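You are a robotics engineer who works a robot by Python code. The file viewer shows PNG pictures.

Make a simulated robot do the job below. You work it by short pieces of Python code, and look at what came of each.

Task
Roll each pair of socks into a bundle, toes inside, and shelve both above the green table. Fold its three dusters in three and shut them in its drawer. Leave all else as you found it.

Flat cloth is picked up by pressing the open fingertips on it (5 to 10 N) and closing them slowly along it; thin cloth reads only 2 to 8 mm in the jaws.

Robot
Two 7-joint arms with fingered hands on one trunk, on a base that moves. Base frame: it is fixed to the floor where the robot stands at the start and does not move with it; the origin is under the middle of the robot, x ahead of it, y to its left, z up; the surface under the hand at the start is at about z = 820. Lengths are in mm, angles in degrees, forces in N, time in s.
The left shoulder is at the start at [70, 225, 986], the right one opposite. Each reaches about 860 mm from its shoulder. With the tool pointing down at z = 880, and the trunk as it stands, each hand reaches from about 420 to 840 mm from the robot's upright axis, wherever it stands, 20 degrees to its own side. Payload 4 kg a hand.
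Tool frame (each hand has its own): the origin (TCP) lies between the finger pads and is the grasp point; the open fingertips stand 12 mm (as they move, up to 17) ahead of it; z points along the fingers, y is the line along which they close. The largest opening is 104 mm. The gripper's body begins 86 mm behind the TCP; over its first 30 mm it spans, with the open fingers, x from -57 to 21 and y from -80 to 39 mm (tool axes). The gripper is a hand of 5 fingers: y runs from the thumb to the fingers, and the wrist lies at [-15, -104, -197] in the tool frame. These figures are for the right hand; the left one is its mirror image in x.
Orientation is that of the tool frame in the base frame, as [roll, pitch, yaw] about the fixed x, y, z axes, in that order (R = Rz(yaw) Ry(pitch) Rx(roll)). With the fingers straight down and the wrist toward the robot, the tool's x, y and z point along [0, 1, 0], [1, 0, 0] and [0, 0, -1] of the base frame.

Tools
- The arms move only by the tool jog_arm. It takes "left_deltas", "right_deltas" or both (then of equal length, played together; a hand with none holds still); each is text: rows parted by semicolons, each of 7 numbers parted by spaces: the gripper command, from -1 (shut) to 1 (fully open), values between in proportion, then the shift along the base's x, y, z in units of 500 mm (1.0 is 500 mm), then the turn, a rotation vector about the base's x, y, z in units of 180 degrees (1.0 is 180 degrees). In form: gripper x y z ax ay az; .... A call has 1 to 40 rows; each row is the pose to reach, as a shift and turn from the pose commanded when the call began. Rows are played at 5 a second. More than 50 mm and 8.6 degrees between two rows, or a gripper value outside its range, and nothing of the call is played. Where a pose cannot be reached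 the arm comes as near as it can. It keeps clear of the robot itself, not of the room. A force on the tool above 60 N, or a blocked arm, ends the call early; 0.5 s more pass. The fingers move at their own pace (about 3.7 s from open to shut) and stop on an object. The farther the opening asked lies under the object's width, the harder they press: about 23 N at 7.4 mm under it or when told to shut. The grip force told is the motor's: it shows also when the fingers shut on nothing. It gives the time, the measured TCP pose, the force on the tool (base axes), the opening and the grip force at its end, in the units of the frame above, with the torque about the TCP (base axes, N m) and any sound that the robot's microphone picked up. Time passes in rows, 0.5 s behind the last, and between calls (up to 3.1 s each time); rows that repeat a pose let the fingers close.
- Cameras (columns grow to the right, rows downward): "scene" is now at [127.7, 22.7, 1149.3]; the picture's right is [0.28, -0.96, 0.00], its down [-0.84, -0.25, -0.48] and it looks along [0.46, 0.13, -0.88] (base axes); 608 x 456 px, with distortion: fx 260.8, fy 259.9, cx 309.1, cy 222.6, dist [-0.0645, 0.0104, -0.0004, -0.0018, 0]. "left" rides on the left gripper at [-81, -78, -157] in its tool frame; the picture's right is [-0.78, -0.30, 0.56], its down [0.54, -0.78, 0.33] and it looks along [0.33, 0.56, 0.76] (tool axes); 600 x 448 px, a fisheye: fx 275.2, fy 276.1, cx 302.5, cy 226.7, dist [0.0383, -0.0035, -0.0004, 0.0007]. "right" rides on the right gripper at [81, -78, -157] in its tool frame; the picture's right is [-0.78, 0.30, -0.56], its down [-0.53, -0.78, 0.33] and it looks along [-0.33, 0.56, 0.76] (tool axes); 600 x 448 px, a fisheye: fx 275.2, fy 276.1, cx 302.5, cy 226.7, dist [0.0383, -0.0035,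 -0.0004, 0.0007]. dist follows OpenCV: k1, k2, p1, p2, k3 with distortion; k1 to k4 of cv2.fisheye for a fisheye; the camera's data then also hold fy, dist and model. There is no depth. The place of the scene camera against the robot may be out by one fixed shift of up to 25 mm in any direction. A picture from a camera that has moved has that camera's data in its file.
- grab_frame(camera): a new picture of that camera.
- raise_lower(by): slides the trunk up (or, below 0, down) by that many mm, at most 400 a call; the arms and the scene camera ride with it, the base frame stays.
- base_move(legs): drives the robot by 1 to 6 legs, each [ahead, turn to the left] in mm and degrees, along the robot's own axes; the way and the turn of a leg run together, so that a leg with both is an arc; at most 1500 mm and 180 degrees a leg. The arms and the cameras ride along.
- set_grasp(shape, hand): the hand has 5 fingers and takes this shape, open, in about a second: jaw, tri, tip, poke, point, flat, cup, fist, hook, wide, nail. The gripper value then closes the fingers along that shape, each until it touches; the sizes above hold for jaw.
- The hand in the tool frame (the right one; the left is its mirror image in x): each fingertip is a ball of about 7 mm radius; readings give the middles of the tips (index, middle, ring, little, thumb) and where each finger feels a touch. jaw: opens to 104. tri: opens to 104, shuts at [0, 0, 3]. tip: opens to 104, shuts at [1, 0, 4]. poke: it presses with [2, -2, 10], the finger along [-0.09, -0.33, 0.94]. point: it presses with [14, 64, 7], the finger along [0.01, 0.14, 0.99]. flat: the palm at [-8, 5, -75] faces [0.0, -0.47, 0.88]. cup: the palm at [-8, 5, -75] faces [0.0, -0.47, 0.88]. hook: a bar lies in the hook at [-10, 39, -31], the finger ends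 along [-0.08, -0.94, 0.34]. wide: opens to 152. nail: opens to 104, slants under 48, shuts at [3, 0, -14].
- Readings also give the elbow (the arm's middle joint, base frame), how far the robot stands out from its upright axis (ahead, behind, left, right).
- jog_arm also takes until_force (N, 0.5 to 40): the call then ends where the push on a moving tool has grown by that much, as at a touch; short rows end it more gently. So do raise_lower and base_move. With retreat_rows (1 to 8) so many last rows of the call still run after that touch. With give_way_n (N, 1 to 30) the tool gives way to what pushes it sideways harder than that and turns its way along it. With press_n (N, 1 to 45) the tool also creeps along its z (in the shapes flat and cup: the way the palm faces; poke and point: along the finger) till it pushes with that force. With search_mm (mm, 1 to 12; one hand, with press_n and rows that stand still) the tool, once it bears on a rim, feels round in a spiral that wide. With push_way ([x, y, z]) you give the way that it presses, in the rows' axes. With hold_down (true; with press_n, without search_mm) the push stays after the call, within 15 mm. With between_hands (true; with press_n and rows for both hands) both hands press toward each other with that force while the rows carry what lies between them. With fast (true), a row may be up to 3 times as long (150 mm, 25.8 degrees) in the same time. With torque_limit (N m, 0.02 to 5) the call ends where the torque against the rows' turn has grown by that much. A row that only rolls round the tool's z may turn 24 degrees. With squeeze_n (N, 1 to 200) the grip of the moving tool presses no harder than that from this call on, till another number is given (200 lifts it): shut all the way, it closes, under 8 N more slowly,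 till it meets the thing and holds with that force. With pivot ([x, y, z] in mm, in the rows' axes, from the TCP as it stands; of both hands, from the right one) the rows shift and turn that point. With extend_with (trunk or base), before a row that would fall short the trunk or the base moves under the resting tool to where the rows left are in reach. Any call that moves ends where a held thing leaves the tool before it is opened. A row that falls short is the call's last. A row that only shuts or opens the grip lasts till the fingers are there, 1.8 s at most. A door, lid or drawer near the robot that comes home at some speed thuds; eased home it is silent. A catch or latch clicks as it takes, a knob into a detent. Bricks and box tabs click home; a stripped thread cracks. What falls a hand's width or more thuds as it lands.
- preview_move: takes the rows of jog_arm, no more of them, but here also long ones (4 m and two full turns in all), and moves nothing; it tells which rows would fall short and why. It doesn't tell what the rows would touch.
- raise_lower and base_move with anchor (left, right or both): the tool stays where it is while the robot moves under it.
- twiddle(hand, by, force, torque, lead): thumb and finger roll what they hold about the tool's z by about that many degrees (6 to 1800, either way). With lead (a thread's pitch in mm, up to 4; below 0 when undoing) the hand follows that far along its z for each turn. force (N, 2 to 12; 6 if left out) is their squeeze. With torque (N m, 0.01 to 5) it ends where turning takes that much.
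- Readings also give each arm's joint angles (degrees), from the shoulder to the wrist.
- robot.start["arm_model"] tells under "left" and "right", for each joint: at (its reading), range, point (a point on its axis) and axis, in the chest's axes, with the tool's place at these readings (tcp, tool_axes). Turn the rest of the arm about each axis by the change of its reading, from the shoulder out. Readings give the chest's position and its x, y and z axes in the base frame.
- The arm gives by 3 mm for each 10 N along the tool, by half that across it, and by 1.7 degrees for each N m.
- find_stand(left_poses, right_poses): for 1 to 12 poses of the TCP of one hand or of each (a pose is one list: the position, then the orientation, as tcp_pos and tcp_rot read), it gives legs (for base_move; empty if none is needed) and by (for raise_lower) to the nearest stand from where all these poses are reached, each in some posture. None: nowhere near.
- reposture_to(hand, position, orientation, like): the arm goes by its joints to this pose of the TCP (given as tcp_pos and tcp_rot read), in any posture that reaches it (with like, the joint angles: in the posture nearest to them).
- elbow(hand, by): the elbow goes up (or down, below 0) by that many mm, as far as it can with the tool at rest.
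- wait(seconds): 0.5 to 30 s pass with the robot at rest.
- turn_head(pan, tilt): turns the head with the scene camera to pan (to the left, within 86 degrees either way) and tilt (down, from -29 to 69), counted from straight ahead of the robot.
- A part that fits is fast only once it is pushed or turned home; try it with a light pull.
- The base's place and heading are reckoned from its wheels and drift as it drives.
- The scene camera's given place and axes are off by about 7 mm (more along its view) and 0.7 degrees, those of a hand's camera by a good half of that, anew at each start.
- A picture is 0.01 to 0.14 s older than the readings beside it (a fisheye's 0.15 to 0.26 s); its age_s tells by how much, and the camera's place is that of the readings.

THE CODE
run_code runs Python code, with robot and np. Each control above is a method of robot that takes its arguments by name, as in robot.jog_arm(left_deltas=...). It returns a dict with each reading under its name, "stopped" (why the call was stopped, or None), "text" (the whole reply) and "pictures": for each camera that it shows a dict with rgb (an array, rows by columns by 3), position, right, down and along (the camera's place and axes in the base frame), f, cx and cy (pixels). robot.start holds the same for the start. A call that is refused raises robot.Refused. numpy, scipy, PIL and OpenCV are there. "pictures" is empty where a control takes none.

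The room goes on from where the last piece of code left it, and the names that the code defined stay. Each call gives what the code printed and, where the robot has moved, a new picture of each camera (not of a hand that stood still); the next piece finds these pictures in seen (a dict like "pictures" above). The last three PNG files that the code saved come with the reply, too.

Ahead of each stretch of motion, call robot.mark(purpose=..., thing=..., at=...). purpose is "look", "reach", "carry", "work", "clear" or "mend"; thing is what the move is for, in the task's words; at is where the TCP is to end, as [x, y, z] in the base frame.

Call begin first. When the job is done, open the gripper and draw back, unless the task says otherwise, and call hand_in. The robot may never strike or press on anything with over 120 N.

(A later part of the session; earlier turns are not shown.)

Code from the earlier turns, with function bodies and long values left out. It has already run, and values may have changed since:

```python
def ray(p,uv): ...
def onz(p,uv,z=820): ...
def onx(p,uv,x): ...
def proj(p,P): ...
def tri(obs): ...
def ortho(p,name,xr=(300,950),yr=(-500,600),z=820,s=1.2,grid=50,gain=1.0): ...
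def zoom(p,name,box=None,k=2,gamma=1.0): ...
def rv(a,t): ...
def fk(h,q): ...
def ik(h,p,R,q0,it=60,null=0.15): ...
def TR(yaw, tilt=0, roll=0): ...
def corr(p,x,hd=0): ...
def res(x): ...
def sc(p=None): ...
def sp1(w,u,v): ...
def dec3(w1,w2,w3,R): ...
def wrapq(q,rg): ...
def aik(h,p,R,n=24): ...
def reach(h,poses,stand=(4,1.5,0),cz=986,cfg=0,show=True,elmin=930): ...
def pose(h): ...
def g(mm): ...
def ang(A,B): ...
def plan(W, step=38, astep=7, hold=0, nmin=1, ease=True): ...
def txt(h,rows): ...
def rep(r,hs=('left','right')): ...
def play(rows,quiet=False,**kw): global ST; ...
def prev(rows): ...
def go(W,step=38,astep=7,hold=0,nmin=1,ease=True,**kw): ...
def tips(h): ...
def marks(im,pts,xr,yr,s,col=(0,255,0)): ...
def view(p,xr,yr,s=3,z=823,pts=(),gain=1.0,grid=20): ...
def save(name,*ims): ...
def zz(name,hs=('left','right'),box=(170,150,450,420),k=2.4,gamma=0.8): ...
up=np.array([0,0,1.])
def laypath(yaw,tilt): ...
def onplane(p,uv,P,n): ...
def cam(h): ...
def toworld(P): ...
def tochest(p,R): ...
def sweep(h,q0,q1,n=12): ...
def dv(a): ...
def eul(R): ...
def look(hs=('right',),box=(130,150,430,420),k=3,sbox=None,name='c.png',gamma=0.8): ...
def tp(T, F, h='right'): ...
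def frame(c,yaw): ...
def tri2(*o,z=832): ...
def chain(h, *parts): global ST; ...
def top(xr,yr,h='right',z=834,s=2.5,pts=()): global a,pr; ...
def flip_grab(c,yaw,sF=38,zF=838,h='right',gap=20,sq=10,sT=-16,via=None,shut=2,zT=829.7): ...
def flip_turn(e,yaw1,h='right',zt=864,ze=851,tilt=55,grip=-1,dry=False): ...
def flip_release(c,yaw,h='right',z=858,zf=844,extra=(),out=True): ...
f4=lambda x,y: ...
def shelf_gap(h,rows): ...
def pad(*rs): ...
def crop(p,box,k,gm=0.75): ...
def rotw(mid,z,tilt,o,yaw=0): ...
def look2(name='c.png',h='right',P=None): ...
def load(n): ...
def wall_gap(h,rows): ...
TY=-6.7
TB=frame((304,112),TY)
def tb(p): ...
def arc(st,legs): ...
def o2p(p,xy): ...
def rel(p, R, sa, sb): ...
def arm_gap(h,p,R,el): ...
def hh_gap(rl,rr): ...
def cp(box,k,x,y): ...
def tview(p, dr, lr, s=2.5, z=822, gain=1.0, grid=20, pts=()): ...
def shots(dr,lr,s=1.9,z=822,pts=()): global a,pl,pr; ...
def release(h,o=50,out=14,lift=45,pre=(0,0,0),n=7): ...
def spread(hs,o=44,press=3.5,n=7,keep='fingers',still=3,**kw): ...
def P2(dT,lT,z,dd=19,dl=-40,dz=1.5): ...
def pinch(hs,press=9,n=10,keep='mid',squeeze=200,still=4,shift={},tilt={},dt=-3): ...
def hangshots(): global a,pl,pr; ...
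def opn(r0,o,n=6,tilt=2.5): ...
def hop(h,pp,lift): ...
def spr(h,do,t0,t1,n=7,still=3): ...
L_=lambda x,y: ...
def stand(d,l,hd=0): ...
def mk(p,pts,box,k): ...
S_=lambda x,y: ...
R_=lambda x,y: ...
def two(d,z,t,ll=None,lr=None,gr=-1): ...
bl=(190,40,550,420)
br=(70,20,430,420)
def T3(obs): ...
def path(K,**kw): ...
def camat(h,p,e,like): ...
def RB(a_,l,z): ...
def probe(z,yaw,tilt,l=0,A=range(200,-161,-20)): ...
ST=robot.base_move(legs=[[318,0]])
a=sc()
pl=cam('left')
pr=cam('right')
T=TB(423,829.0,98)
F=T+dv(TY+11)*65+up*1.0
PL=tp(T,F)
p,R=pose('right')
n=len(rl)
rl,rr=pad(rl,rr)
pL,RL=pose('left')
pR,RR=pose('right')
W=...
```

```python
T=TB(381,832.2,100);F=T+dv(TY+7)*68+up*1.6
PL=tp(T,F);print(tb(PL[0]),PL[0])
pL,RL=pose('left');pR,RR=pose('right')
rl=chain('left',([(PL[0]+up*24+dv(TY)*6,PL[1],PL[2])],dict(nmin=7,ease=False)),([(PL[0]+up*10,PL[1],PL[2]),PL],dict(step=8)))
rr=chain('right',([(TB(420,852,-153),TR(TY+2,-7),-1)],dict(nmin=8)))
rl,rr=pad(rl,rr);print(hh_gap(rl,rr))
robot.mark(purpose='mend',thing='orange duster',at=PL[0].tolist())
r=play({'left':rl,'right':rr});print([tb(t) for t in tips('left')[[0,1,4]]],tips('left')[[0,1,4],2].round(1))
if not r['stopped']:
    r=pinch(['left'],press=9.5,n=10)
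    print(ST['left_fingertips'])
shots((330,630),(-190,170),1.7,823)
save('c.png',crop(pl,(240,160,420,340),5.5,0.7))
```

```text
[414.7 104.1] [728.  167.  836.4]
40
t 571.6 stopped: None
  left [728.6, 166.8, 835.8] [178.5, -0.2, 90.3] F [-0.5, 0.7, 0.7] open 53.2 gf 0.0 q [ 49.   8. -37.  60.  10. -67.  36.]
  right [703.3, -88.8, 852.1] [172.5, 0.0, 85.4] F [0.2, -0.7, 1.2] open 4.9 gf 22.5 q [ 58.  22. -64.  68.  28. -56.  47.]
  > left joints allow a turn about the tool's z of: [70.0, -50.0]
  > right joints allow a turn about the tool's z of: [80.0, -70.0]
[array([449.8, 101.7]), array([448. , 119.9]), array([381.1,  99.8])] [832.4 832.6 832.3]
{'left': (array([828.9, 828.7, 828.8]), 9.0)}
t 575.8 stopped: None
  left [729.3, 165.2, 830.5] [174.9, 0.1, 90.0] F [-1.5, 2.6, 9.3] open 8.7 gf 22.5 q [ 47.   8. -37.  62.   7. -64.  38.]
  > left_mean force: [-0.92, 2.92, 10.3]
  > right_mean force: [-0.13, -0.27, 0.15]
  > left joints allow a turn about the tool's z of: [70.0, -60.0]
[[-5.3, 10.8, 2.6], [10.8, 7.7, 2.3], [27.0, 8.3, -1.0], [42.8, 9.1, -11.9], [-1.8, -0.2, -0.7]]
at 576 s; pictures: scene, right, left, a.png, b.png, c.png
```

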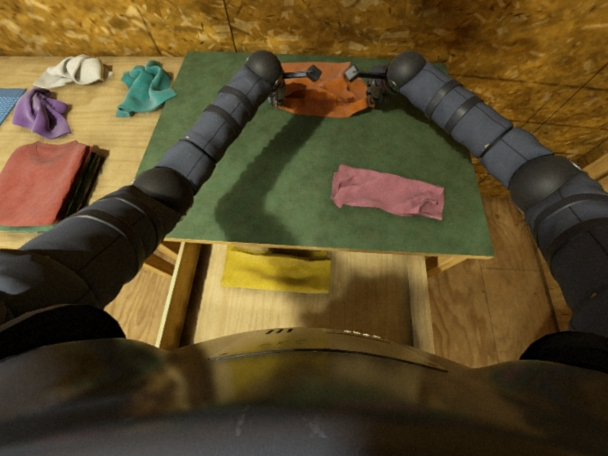

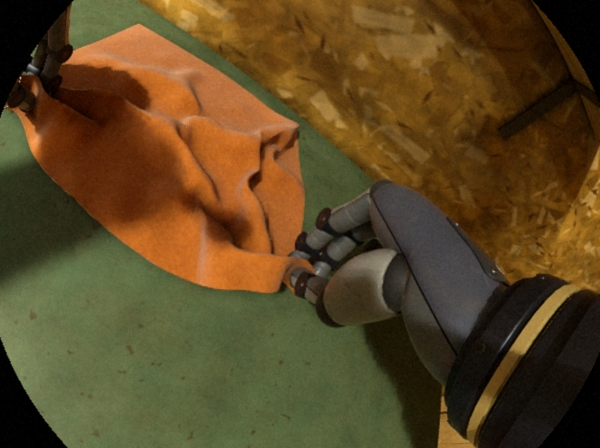

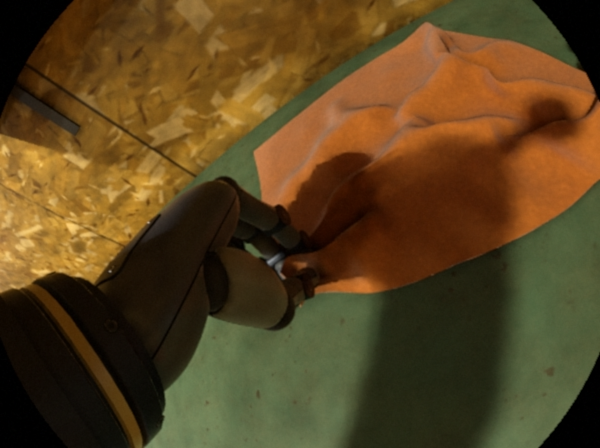

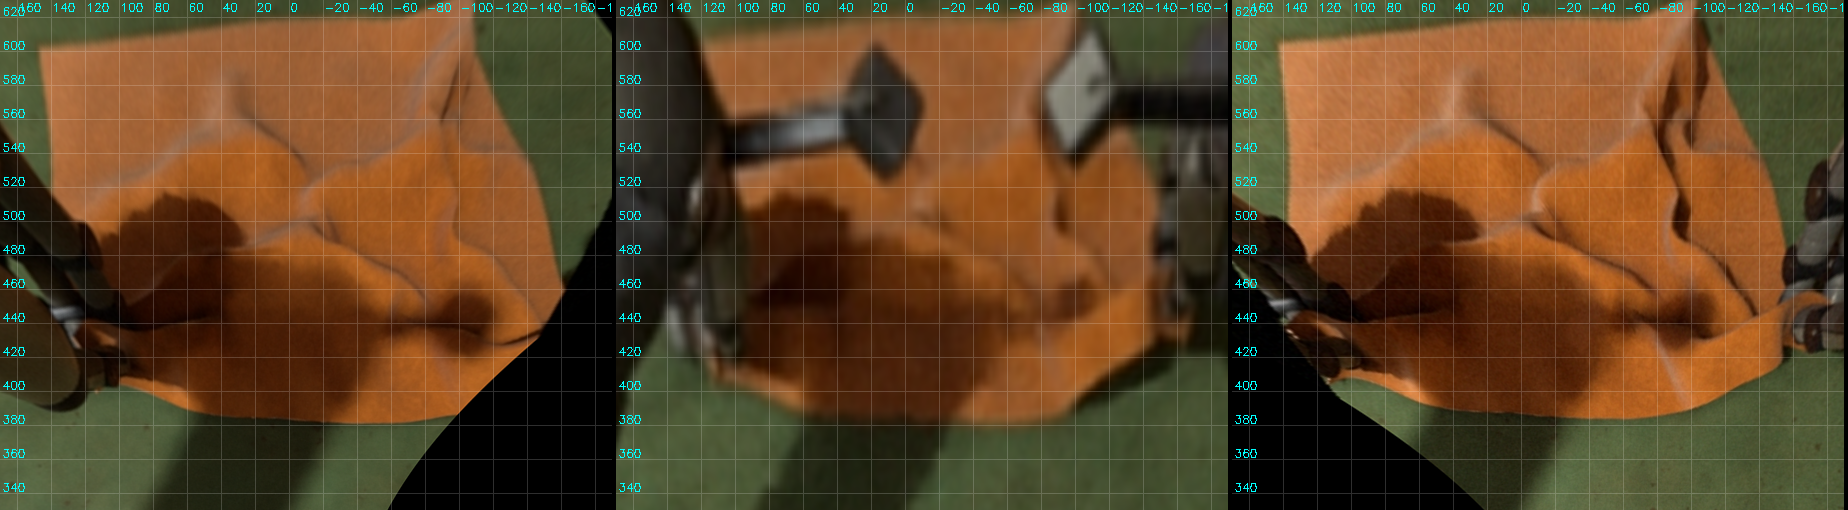

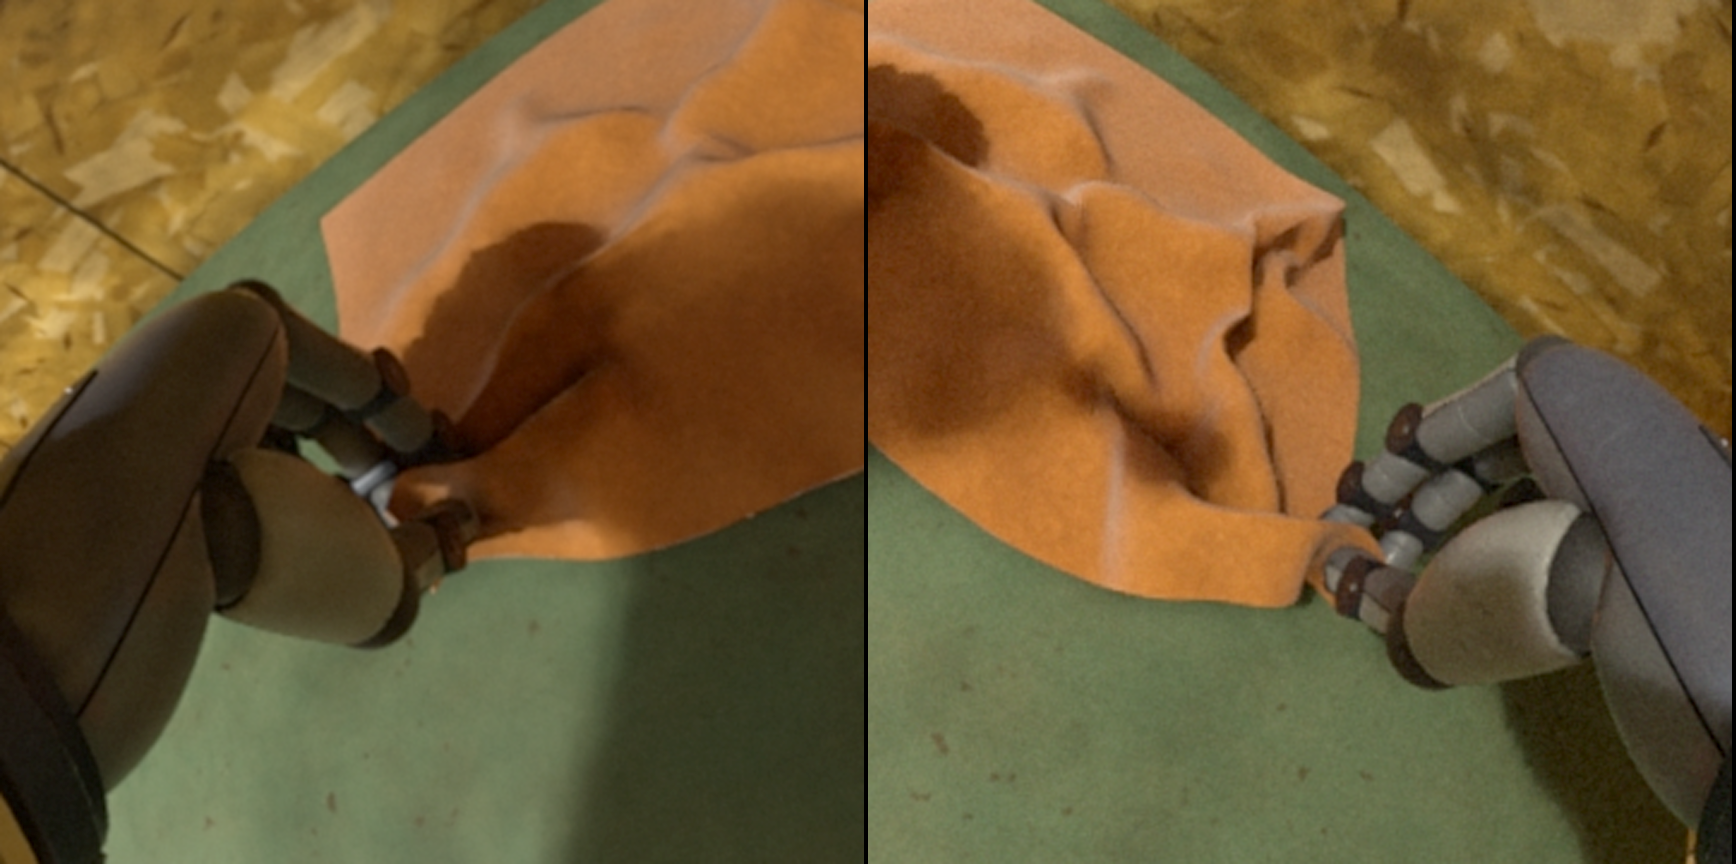

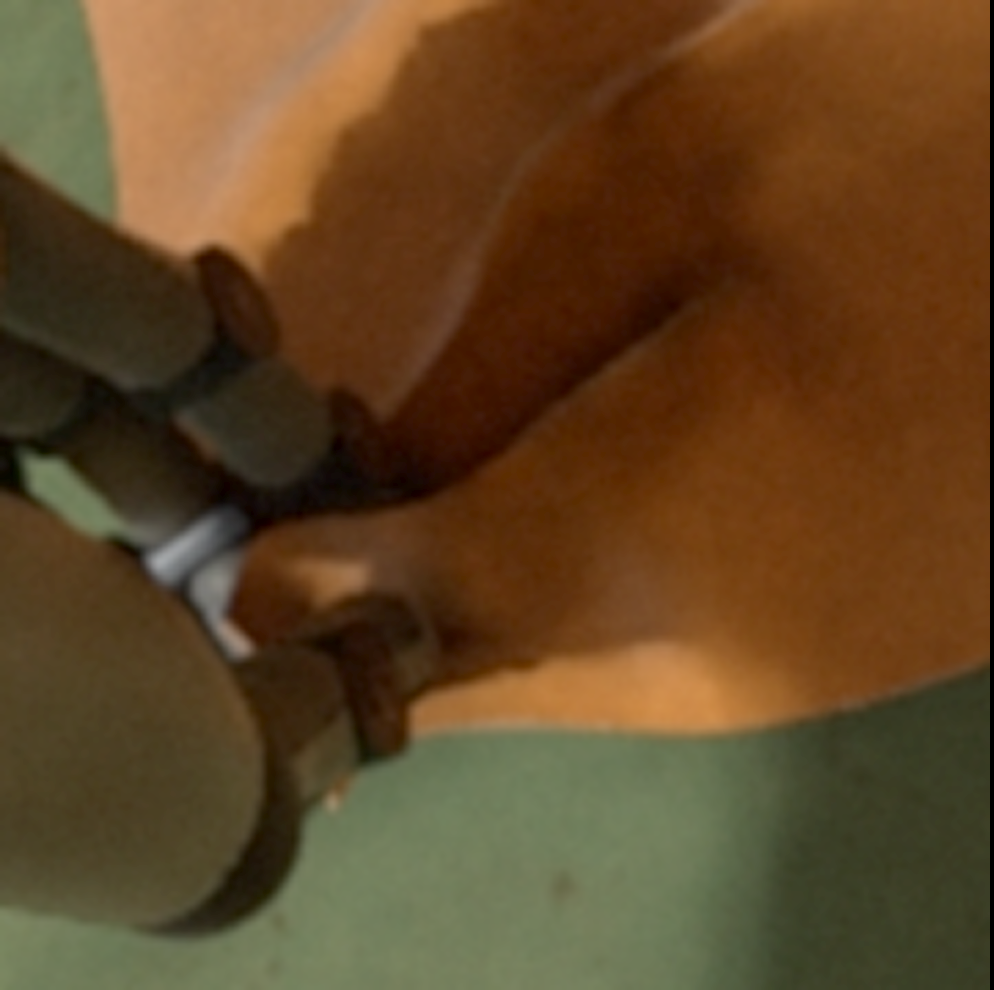

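```python
def two(d,z,t,ll,lr,gr=-1,yl=-2,yr=2):
    return {'left':(TB(d,z,ll),TR(TY+yl,t),gr),'right':(TB(d,z,lr),TR(TY+yr,t),gr)}
pL,RL=pose('left');pR,RR=pose('right')
K=[{'left':(pL+up*14-dv(TY)*3,RL,-1),'right':(pR+up*3-dv(TY)*3,RR,-1)},two(385,915,-14,118,-146,yl=3),two(355,1000,-26,175,-93),two(345,1068,-34,252,-16)]
W=path(K,step=20);print(hh_gap(W['left'],W['right']),shelf_gap('left',W['left']),shelf_gap('right',W['right']));r=prev(W)
if 'every row' in r['text']:
    robot.mark(purpose='carry',thing='orange duster',at=W['left'][-1][0].tolist())
    r=play(W);print(tb(pose('left')[0]),tb(pose('right')[0]))
    print(hangshots())
```

```text
37 80 80
17 rows: every row is in reach
left fingertips at the last pose, as now bent (base frame): [[685.0, 316.0, 1064.0], [685.0, 333.0, 1063.0], [685.0, 349.0, 1064.0], [683.0, 366.0, 1076.0], [674.0, 323.0, 1061.0]]
right fingertips at the last pose, as now bent (base frame): [[659.0, 64.0, 1070.0], [654.0, 44.0, 1069.0], [647.0, 28.0, 1069.0], [641.0, 13.0, 1080.0], [645.0, 58.0, 1067.0]]
t 579.8 stopped: None
  left [675.0, 323.9, 1060.7] [146.8, 0.0, 81.7] F [0.5, -0.4, 0.7] open 4.2 gf 22.7 q [ 35.  40. -20. 112.  22. -63.  31.]
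  right [646.5, 56.6, 1067.0] [146.1, 0.0, 85.1] F [0.6, -1.7, -1.5] open 4.9 gf 22.6 q [ 65.  16. -66. 101.   2. -83.  66.]
  > left joints allow a turn about the tool's z of: [210.0, -130.0]
  > right joints allow a turn about the tool's z of: [70.0, -230.0]
[343.7 253.7] [346.6 -15.1]
(np.int64(133), np.int64(0))
at 581 s; pictures: scene, right, left, c.png, b.png
```

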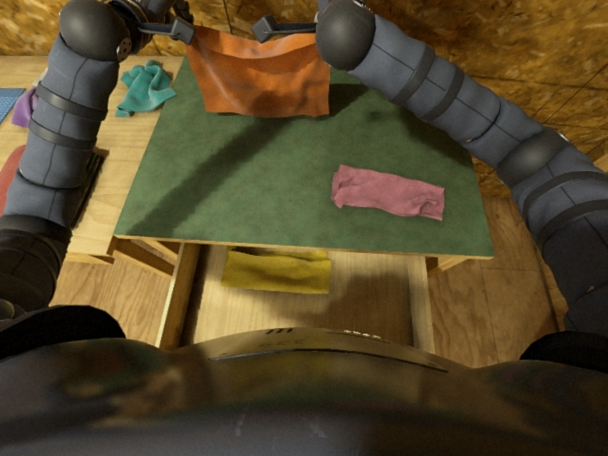

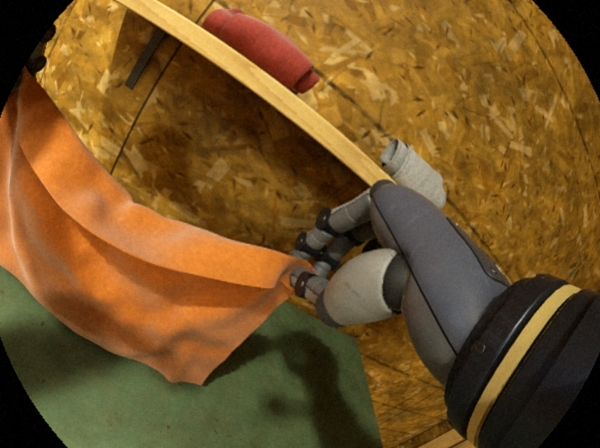

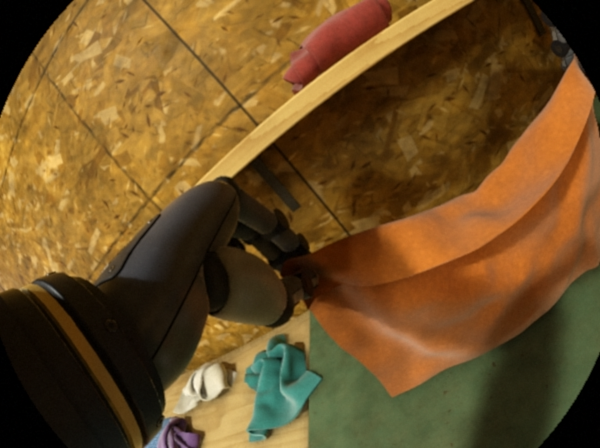

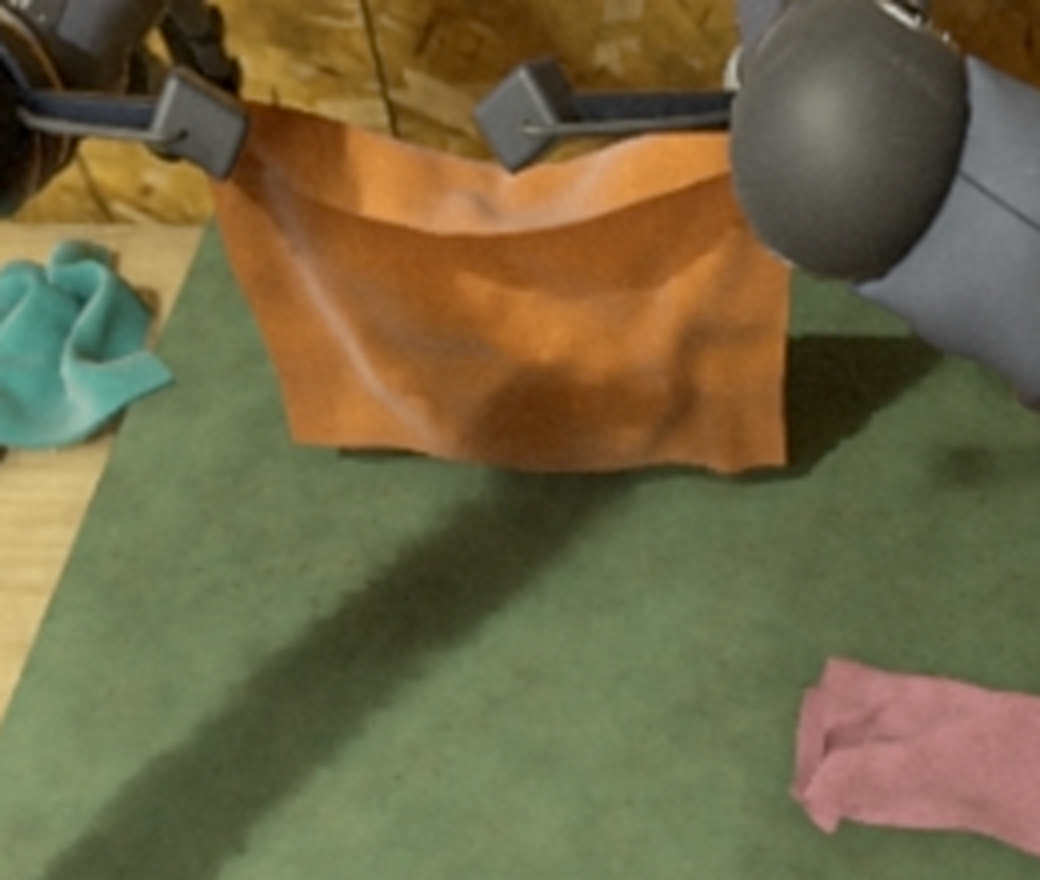

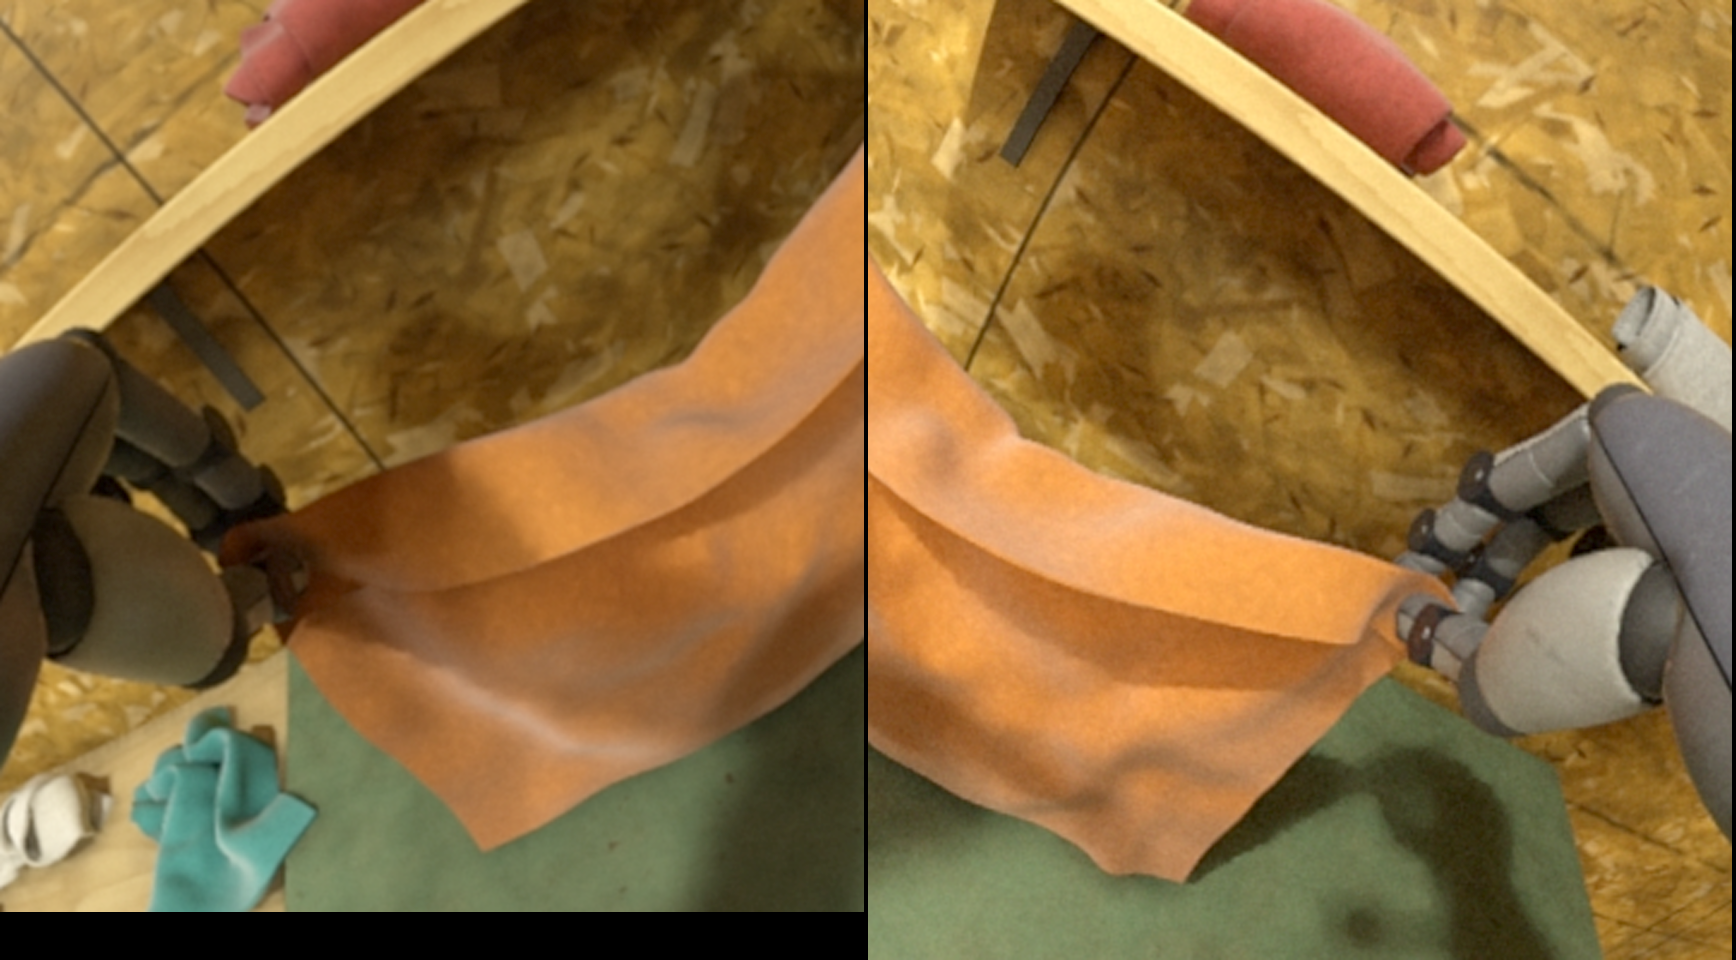

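```python
bs=(133,0,393,220)
T3([(a,cp(bs,4,292,440)),(pl,cp(bl,2.4,483,852))]);T3([(a,cp(bs,4,788,465)),(pr,cp(br,2.4,1187-868,883))])
K=[two(334,1040,-32,255,-17),two(292,990,-27,257,-19),two(225,920,-18,258,-20),two(165,868,-10,258,-20),two(128,842,-4,258,-20)]
W=path(K,step=19);print(hh_gap(W['left'],W['right']));r=prev(W)
if 'every row' in r['text']:
    robot.mark(purpose='work',thing='orange duster',at=W['left'][-1][0].tolist())
    r=play(W);print(tb(pose('left')[0]),tb(pose('right')[0]))
    shots((20,380),(-70,320),1.55,822)
```

```text
[345.  284.8] 863 [0.1, 0.1]
[372.7 -40.8] 836 [1.7, 1.7]
65
19 rows: every row is in reach
left fingertips at the last pose, as now bent (base frame): [[473.0, 346.0, 839.0], [470.0, 363.0, 839.0], [471.0, 379.0, 842.0], [474.0, 394.0, 854.0], [460.0, 352.0, 842.0]]
right fingertips at the last pose, as now bent (base frame): [[441.0, 85.0, 839.0], [436.0, 65.0, 840.0], [430.0, 48.0, 842.0], [430.0, 33.0, 854.0], [429.0, 79.0, 843.0]]
t 585.5 stopped: None
  left [461.6, 352.6, 841.6] [175.9, 0.0, 81.4] F [0.0, 0.2, -0.9] open 4.2 gf 22.7 q [ -6.  53. -15. 130.  22. -66.  41.]
  right [428.6, 76.8, 841.7] [176.2, 0.2, 85.7] F [1.1, -0.3, 0.6] open 4.9 gf 23.0 q [ 41.  20. -76. 118.   5. -98.  76.]
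  > left joints allow a turn about the tool's z of: [230.0, -90.0]
  > right joints allow a turn about the tool's z of: [40.0, -260.0]
[128.5 257.3] [127.9 -20.4]
at 586 s; pictures: scene, right, left, a.png, b.png, c.png
```

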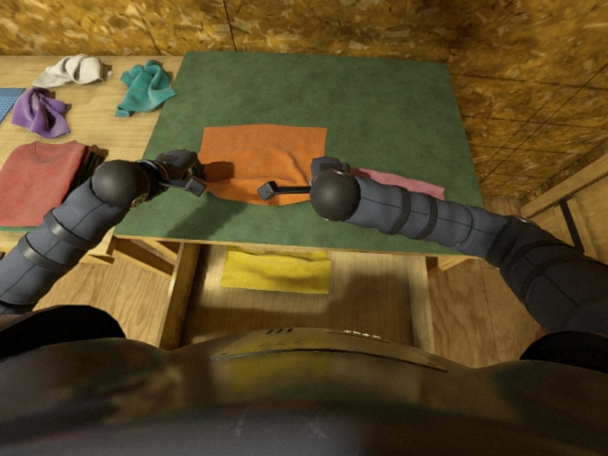

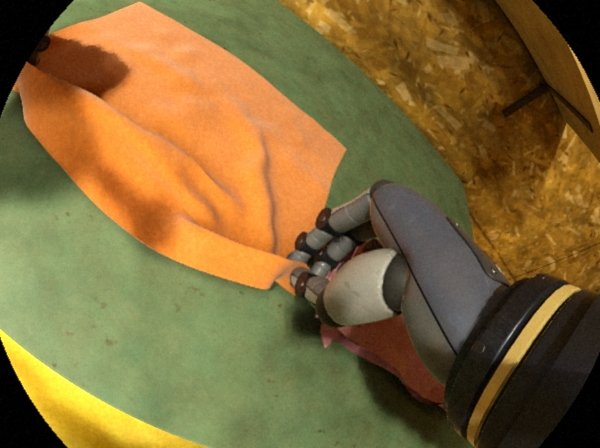

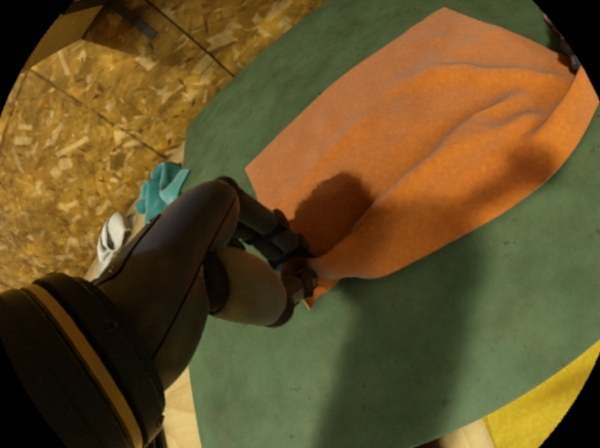

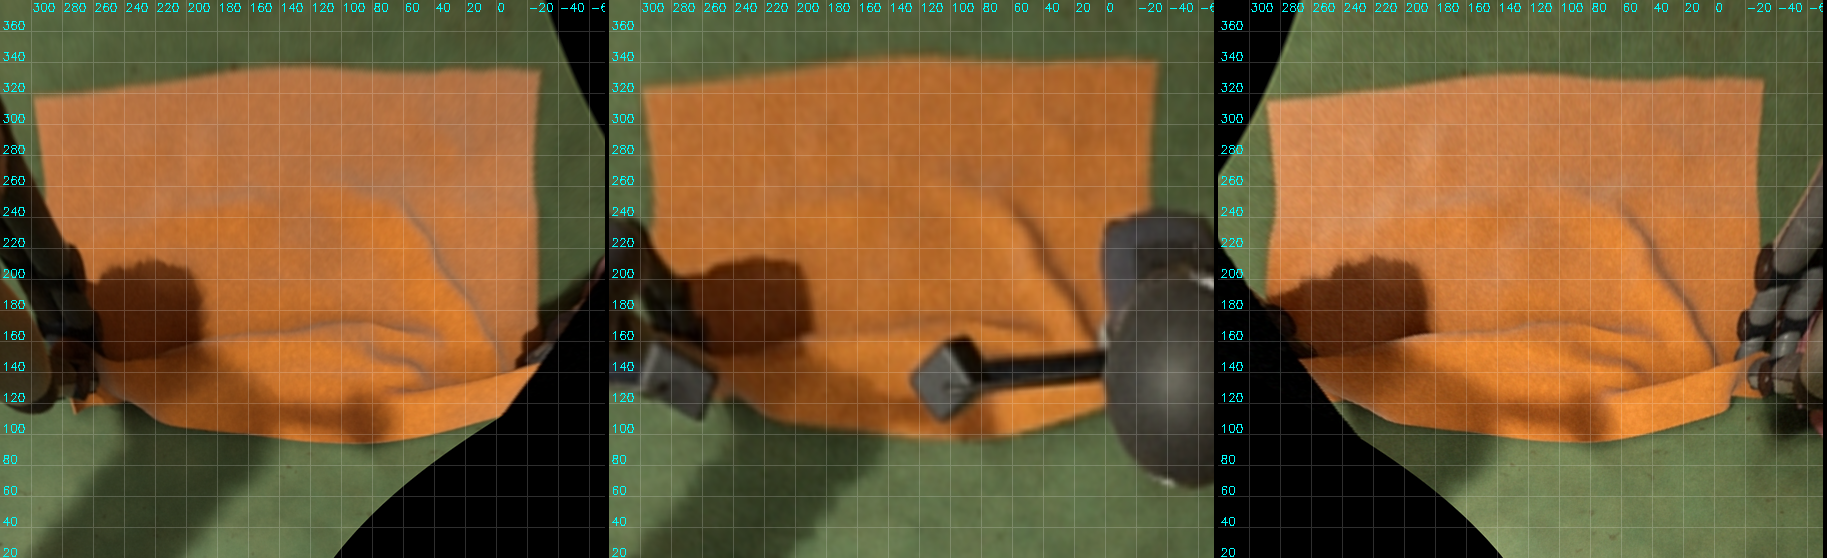

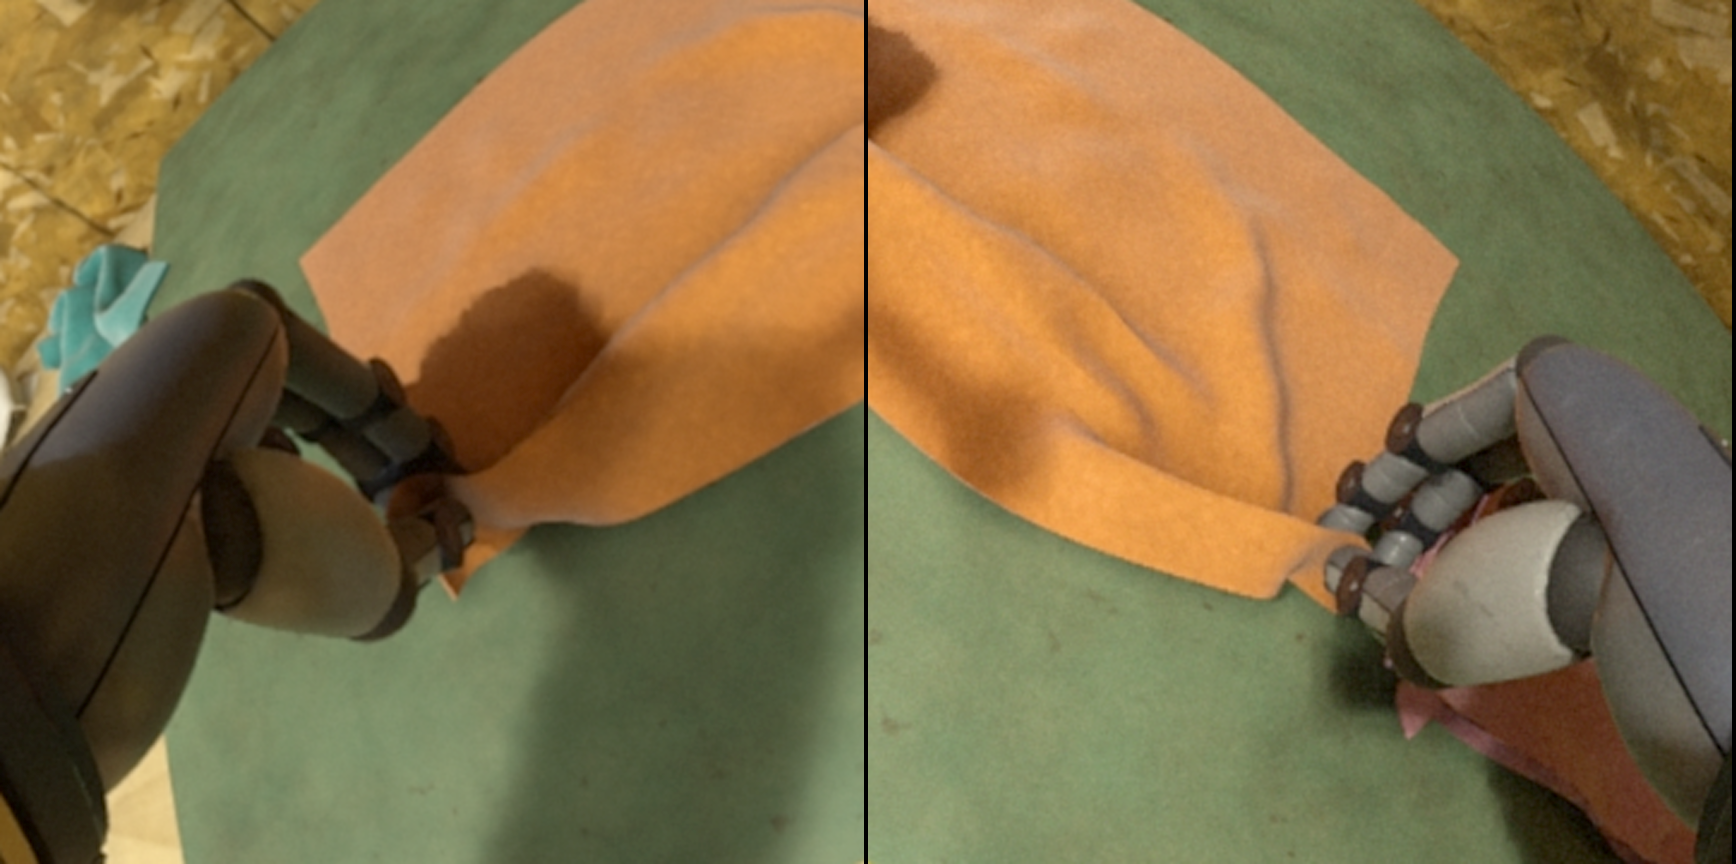

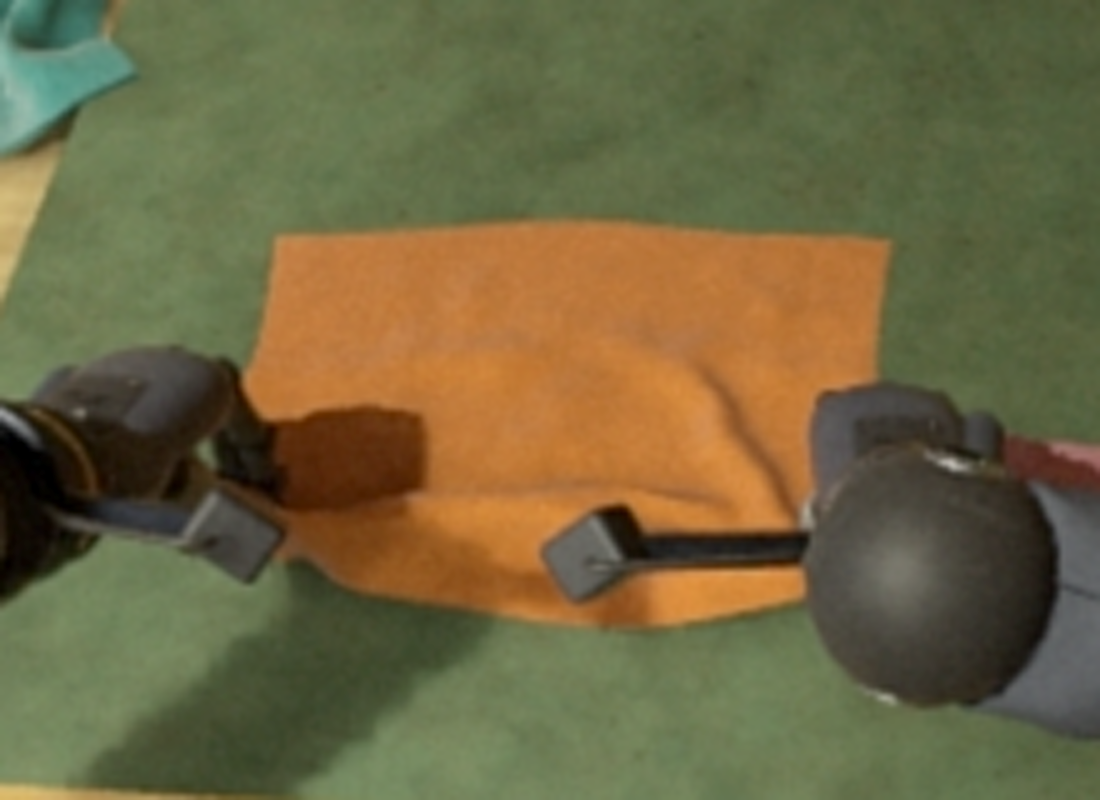

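```python
W=path([two(126,838,-3,270,-16),two(124,833.5,-2,279,-12)],step=5)
robot.mark(purpose='work',thing='orange duster',at=W['left'][-1][0].tolist())
r=play(W)
if not r['stopped']:
    rows={h:spr(h,54,-1,1.5,n=9,still=2) for h in ('left','right')}
    r=prev(rows)
    r=play(rows,press_n=6)
print(tb(pose('left')[0]),tb(pose('right')[0]),[tips(h)[[0,1,4],2].round(1) for h in ('left','right')])
shots((20,380),(-70,320),1.55,822)
```

```text
t 587.4 stopped: None
  left [459.9, 374.9, 833.5] [178.0, -0.2, 81.0] F [1.5, -2.7, -0.6] open 4.2 gf 23.1 q [ -8.  56. -13. 128.  27. -63.  40.]
  right [425.9, 85.7, 833.7] [178.0, -0.2, 85.2] F [0.3, 0.6, 0.3] open 4.9 gf 23.3 q [ 40.  18. -76. 117.   6. -98.  76.]
  > left joints allow a turn about the tool's z of: [220.0, -100.0]
  > right joints allow a turn about the tool's z of: [20.0, -250.0]
11 rows: every row is in reach
left fingertips at the last pose, as now bent (base frame): [[444.0, 372.0, 829.0], [442.0, 389.0, 830.0], [442.0, 405.0, 833.0], [446.0, 420.0, 845.0], [432.0, 378.0, 833.0]]
right fingertips at the last pose, as now bent (base frame): [[412.0, 96.0, 829.0], [406.0, 76.0, 830.0], [400.0, 59.0, 833.0], [401.0, 44.0, 845.0], [399.0, 90.0, 834.0]]
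t 590.1 stopped: None
  left [434.4, 378.3, 832.2] [179.3, 0.2, 81.0] F [2.4, 0.0, 7.9] open 55.9 gf 0.0 q [-14.  59. -10. 131.  27. -63.  42.]
  right [398.8, 86.9, 833.1] [179.6, -0.3, 85.2] F [2.2, -0.4, -0.3] open 57.0 gf 0.1 q [  38.   18.  -76.  120.    5. -101.   77.]
  > left joints allow a turn about the tool's z of: [230.0, -90.0]
  > right joints allow a turn about the tool's z of: [20.0, -260.0]
[ 98.4 279.7] [ 97.1 -13.9] [array([828.2, 828.2, 828.7]), array([829.4, 829. , 829.7])]
at 590 s; pictures: scene, right, left, a.png, b.png, c.png
```

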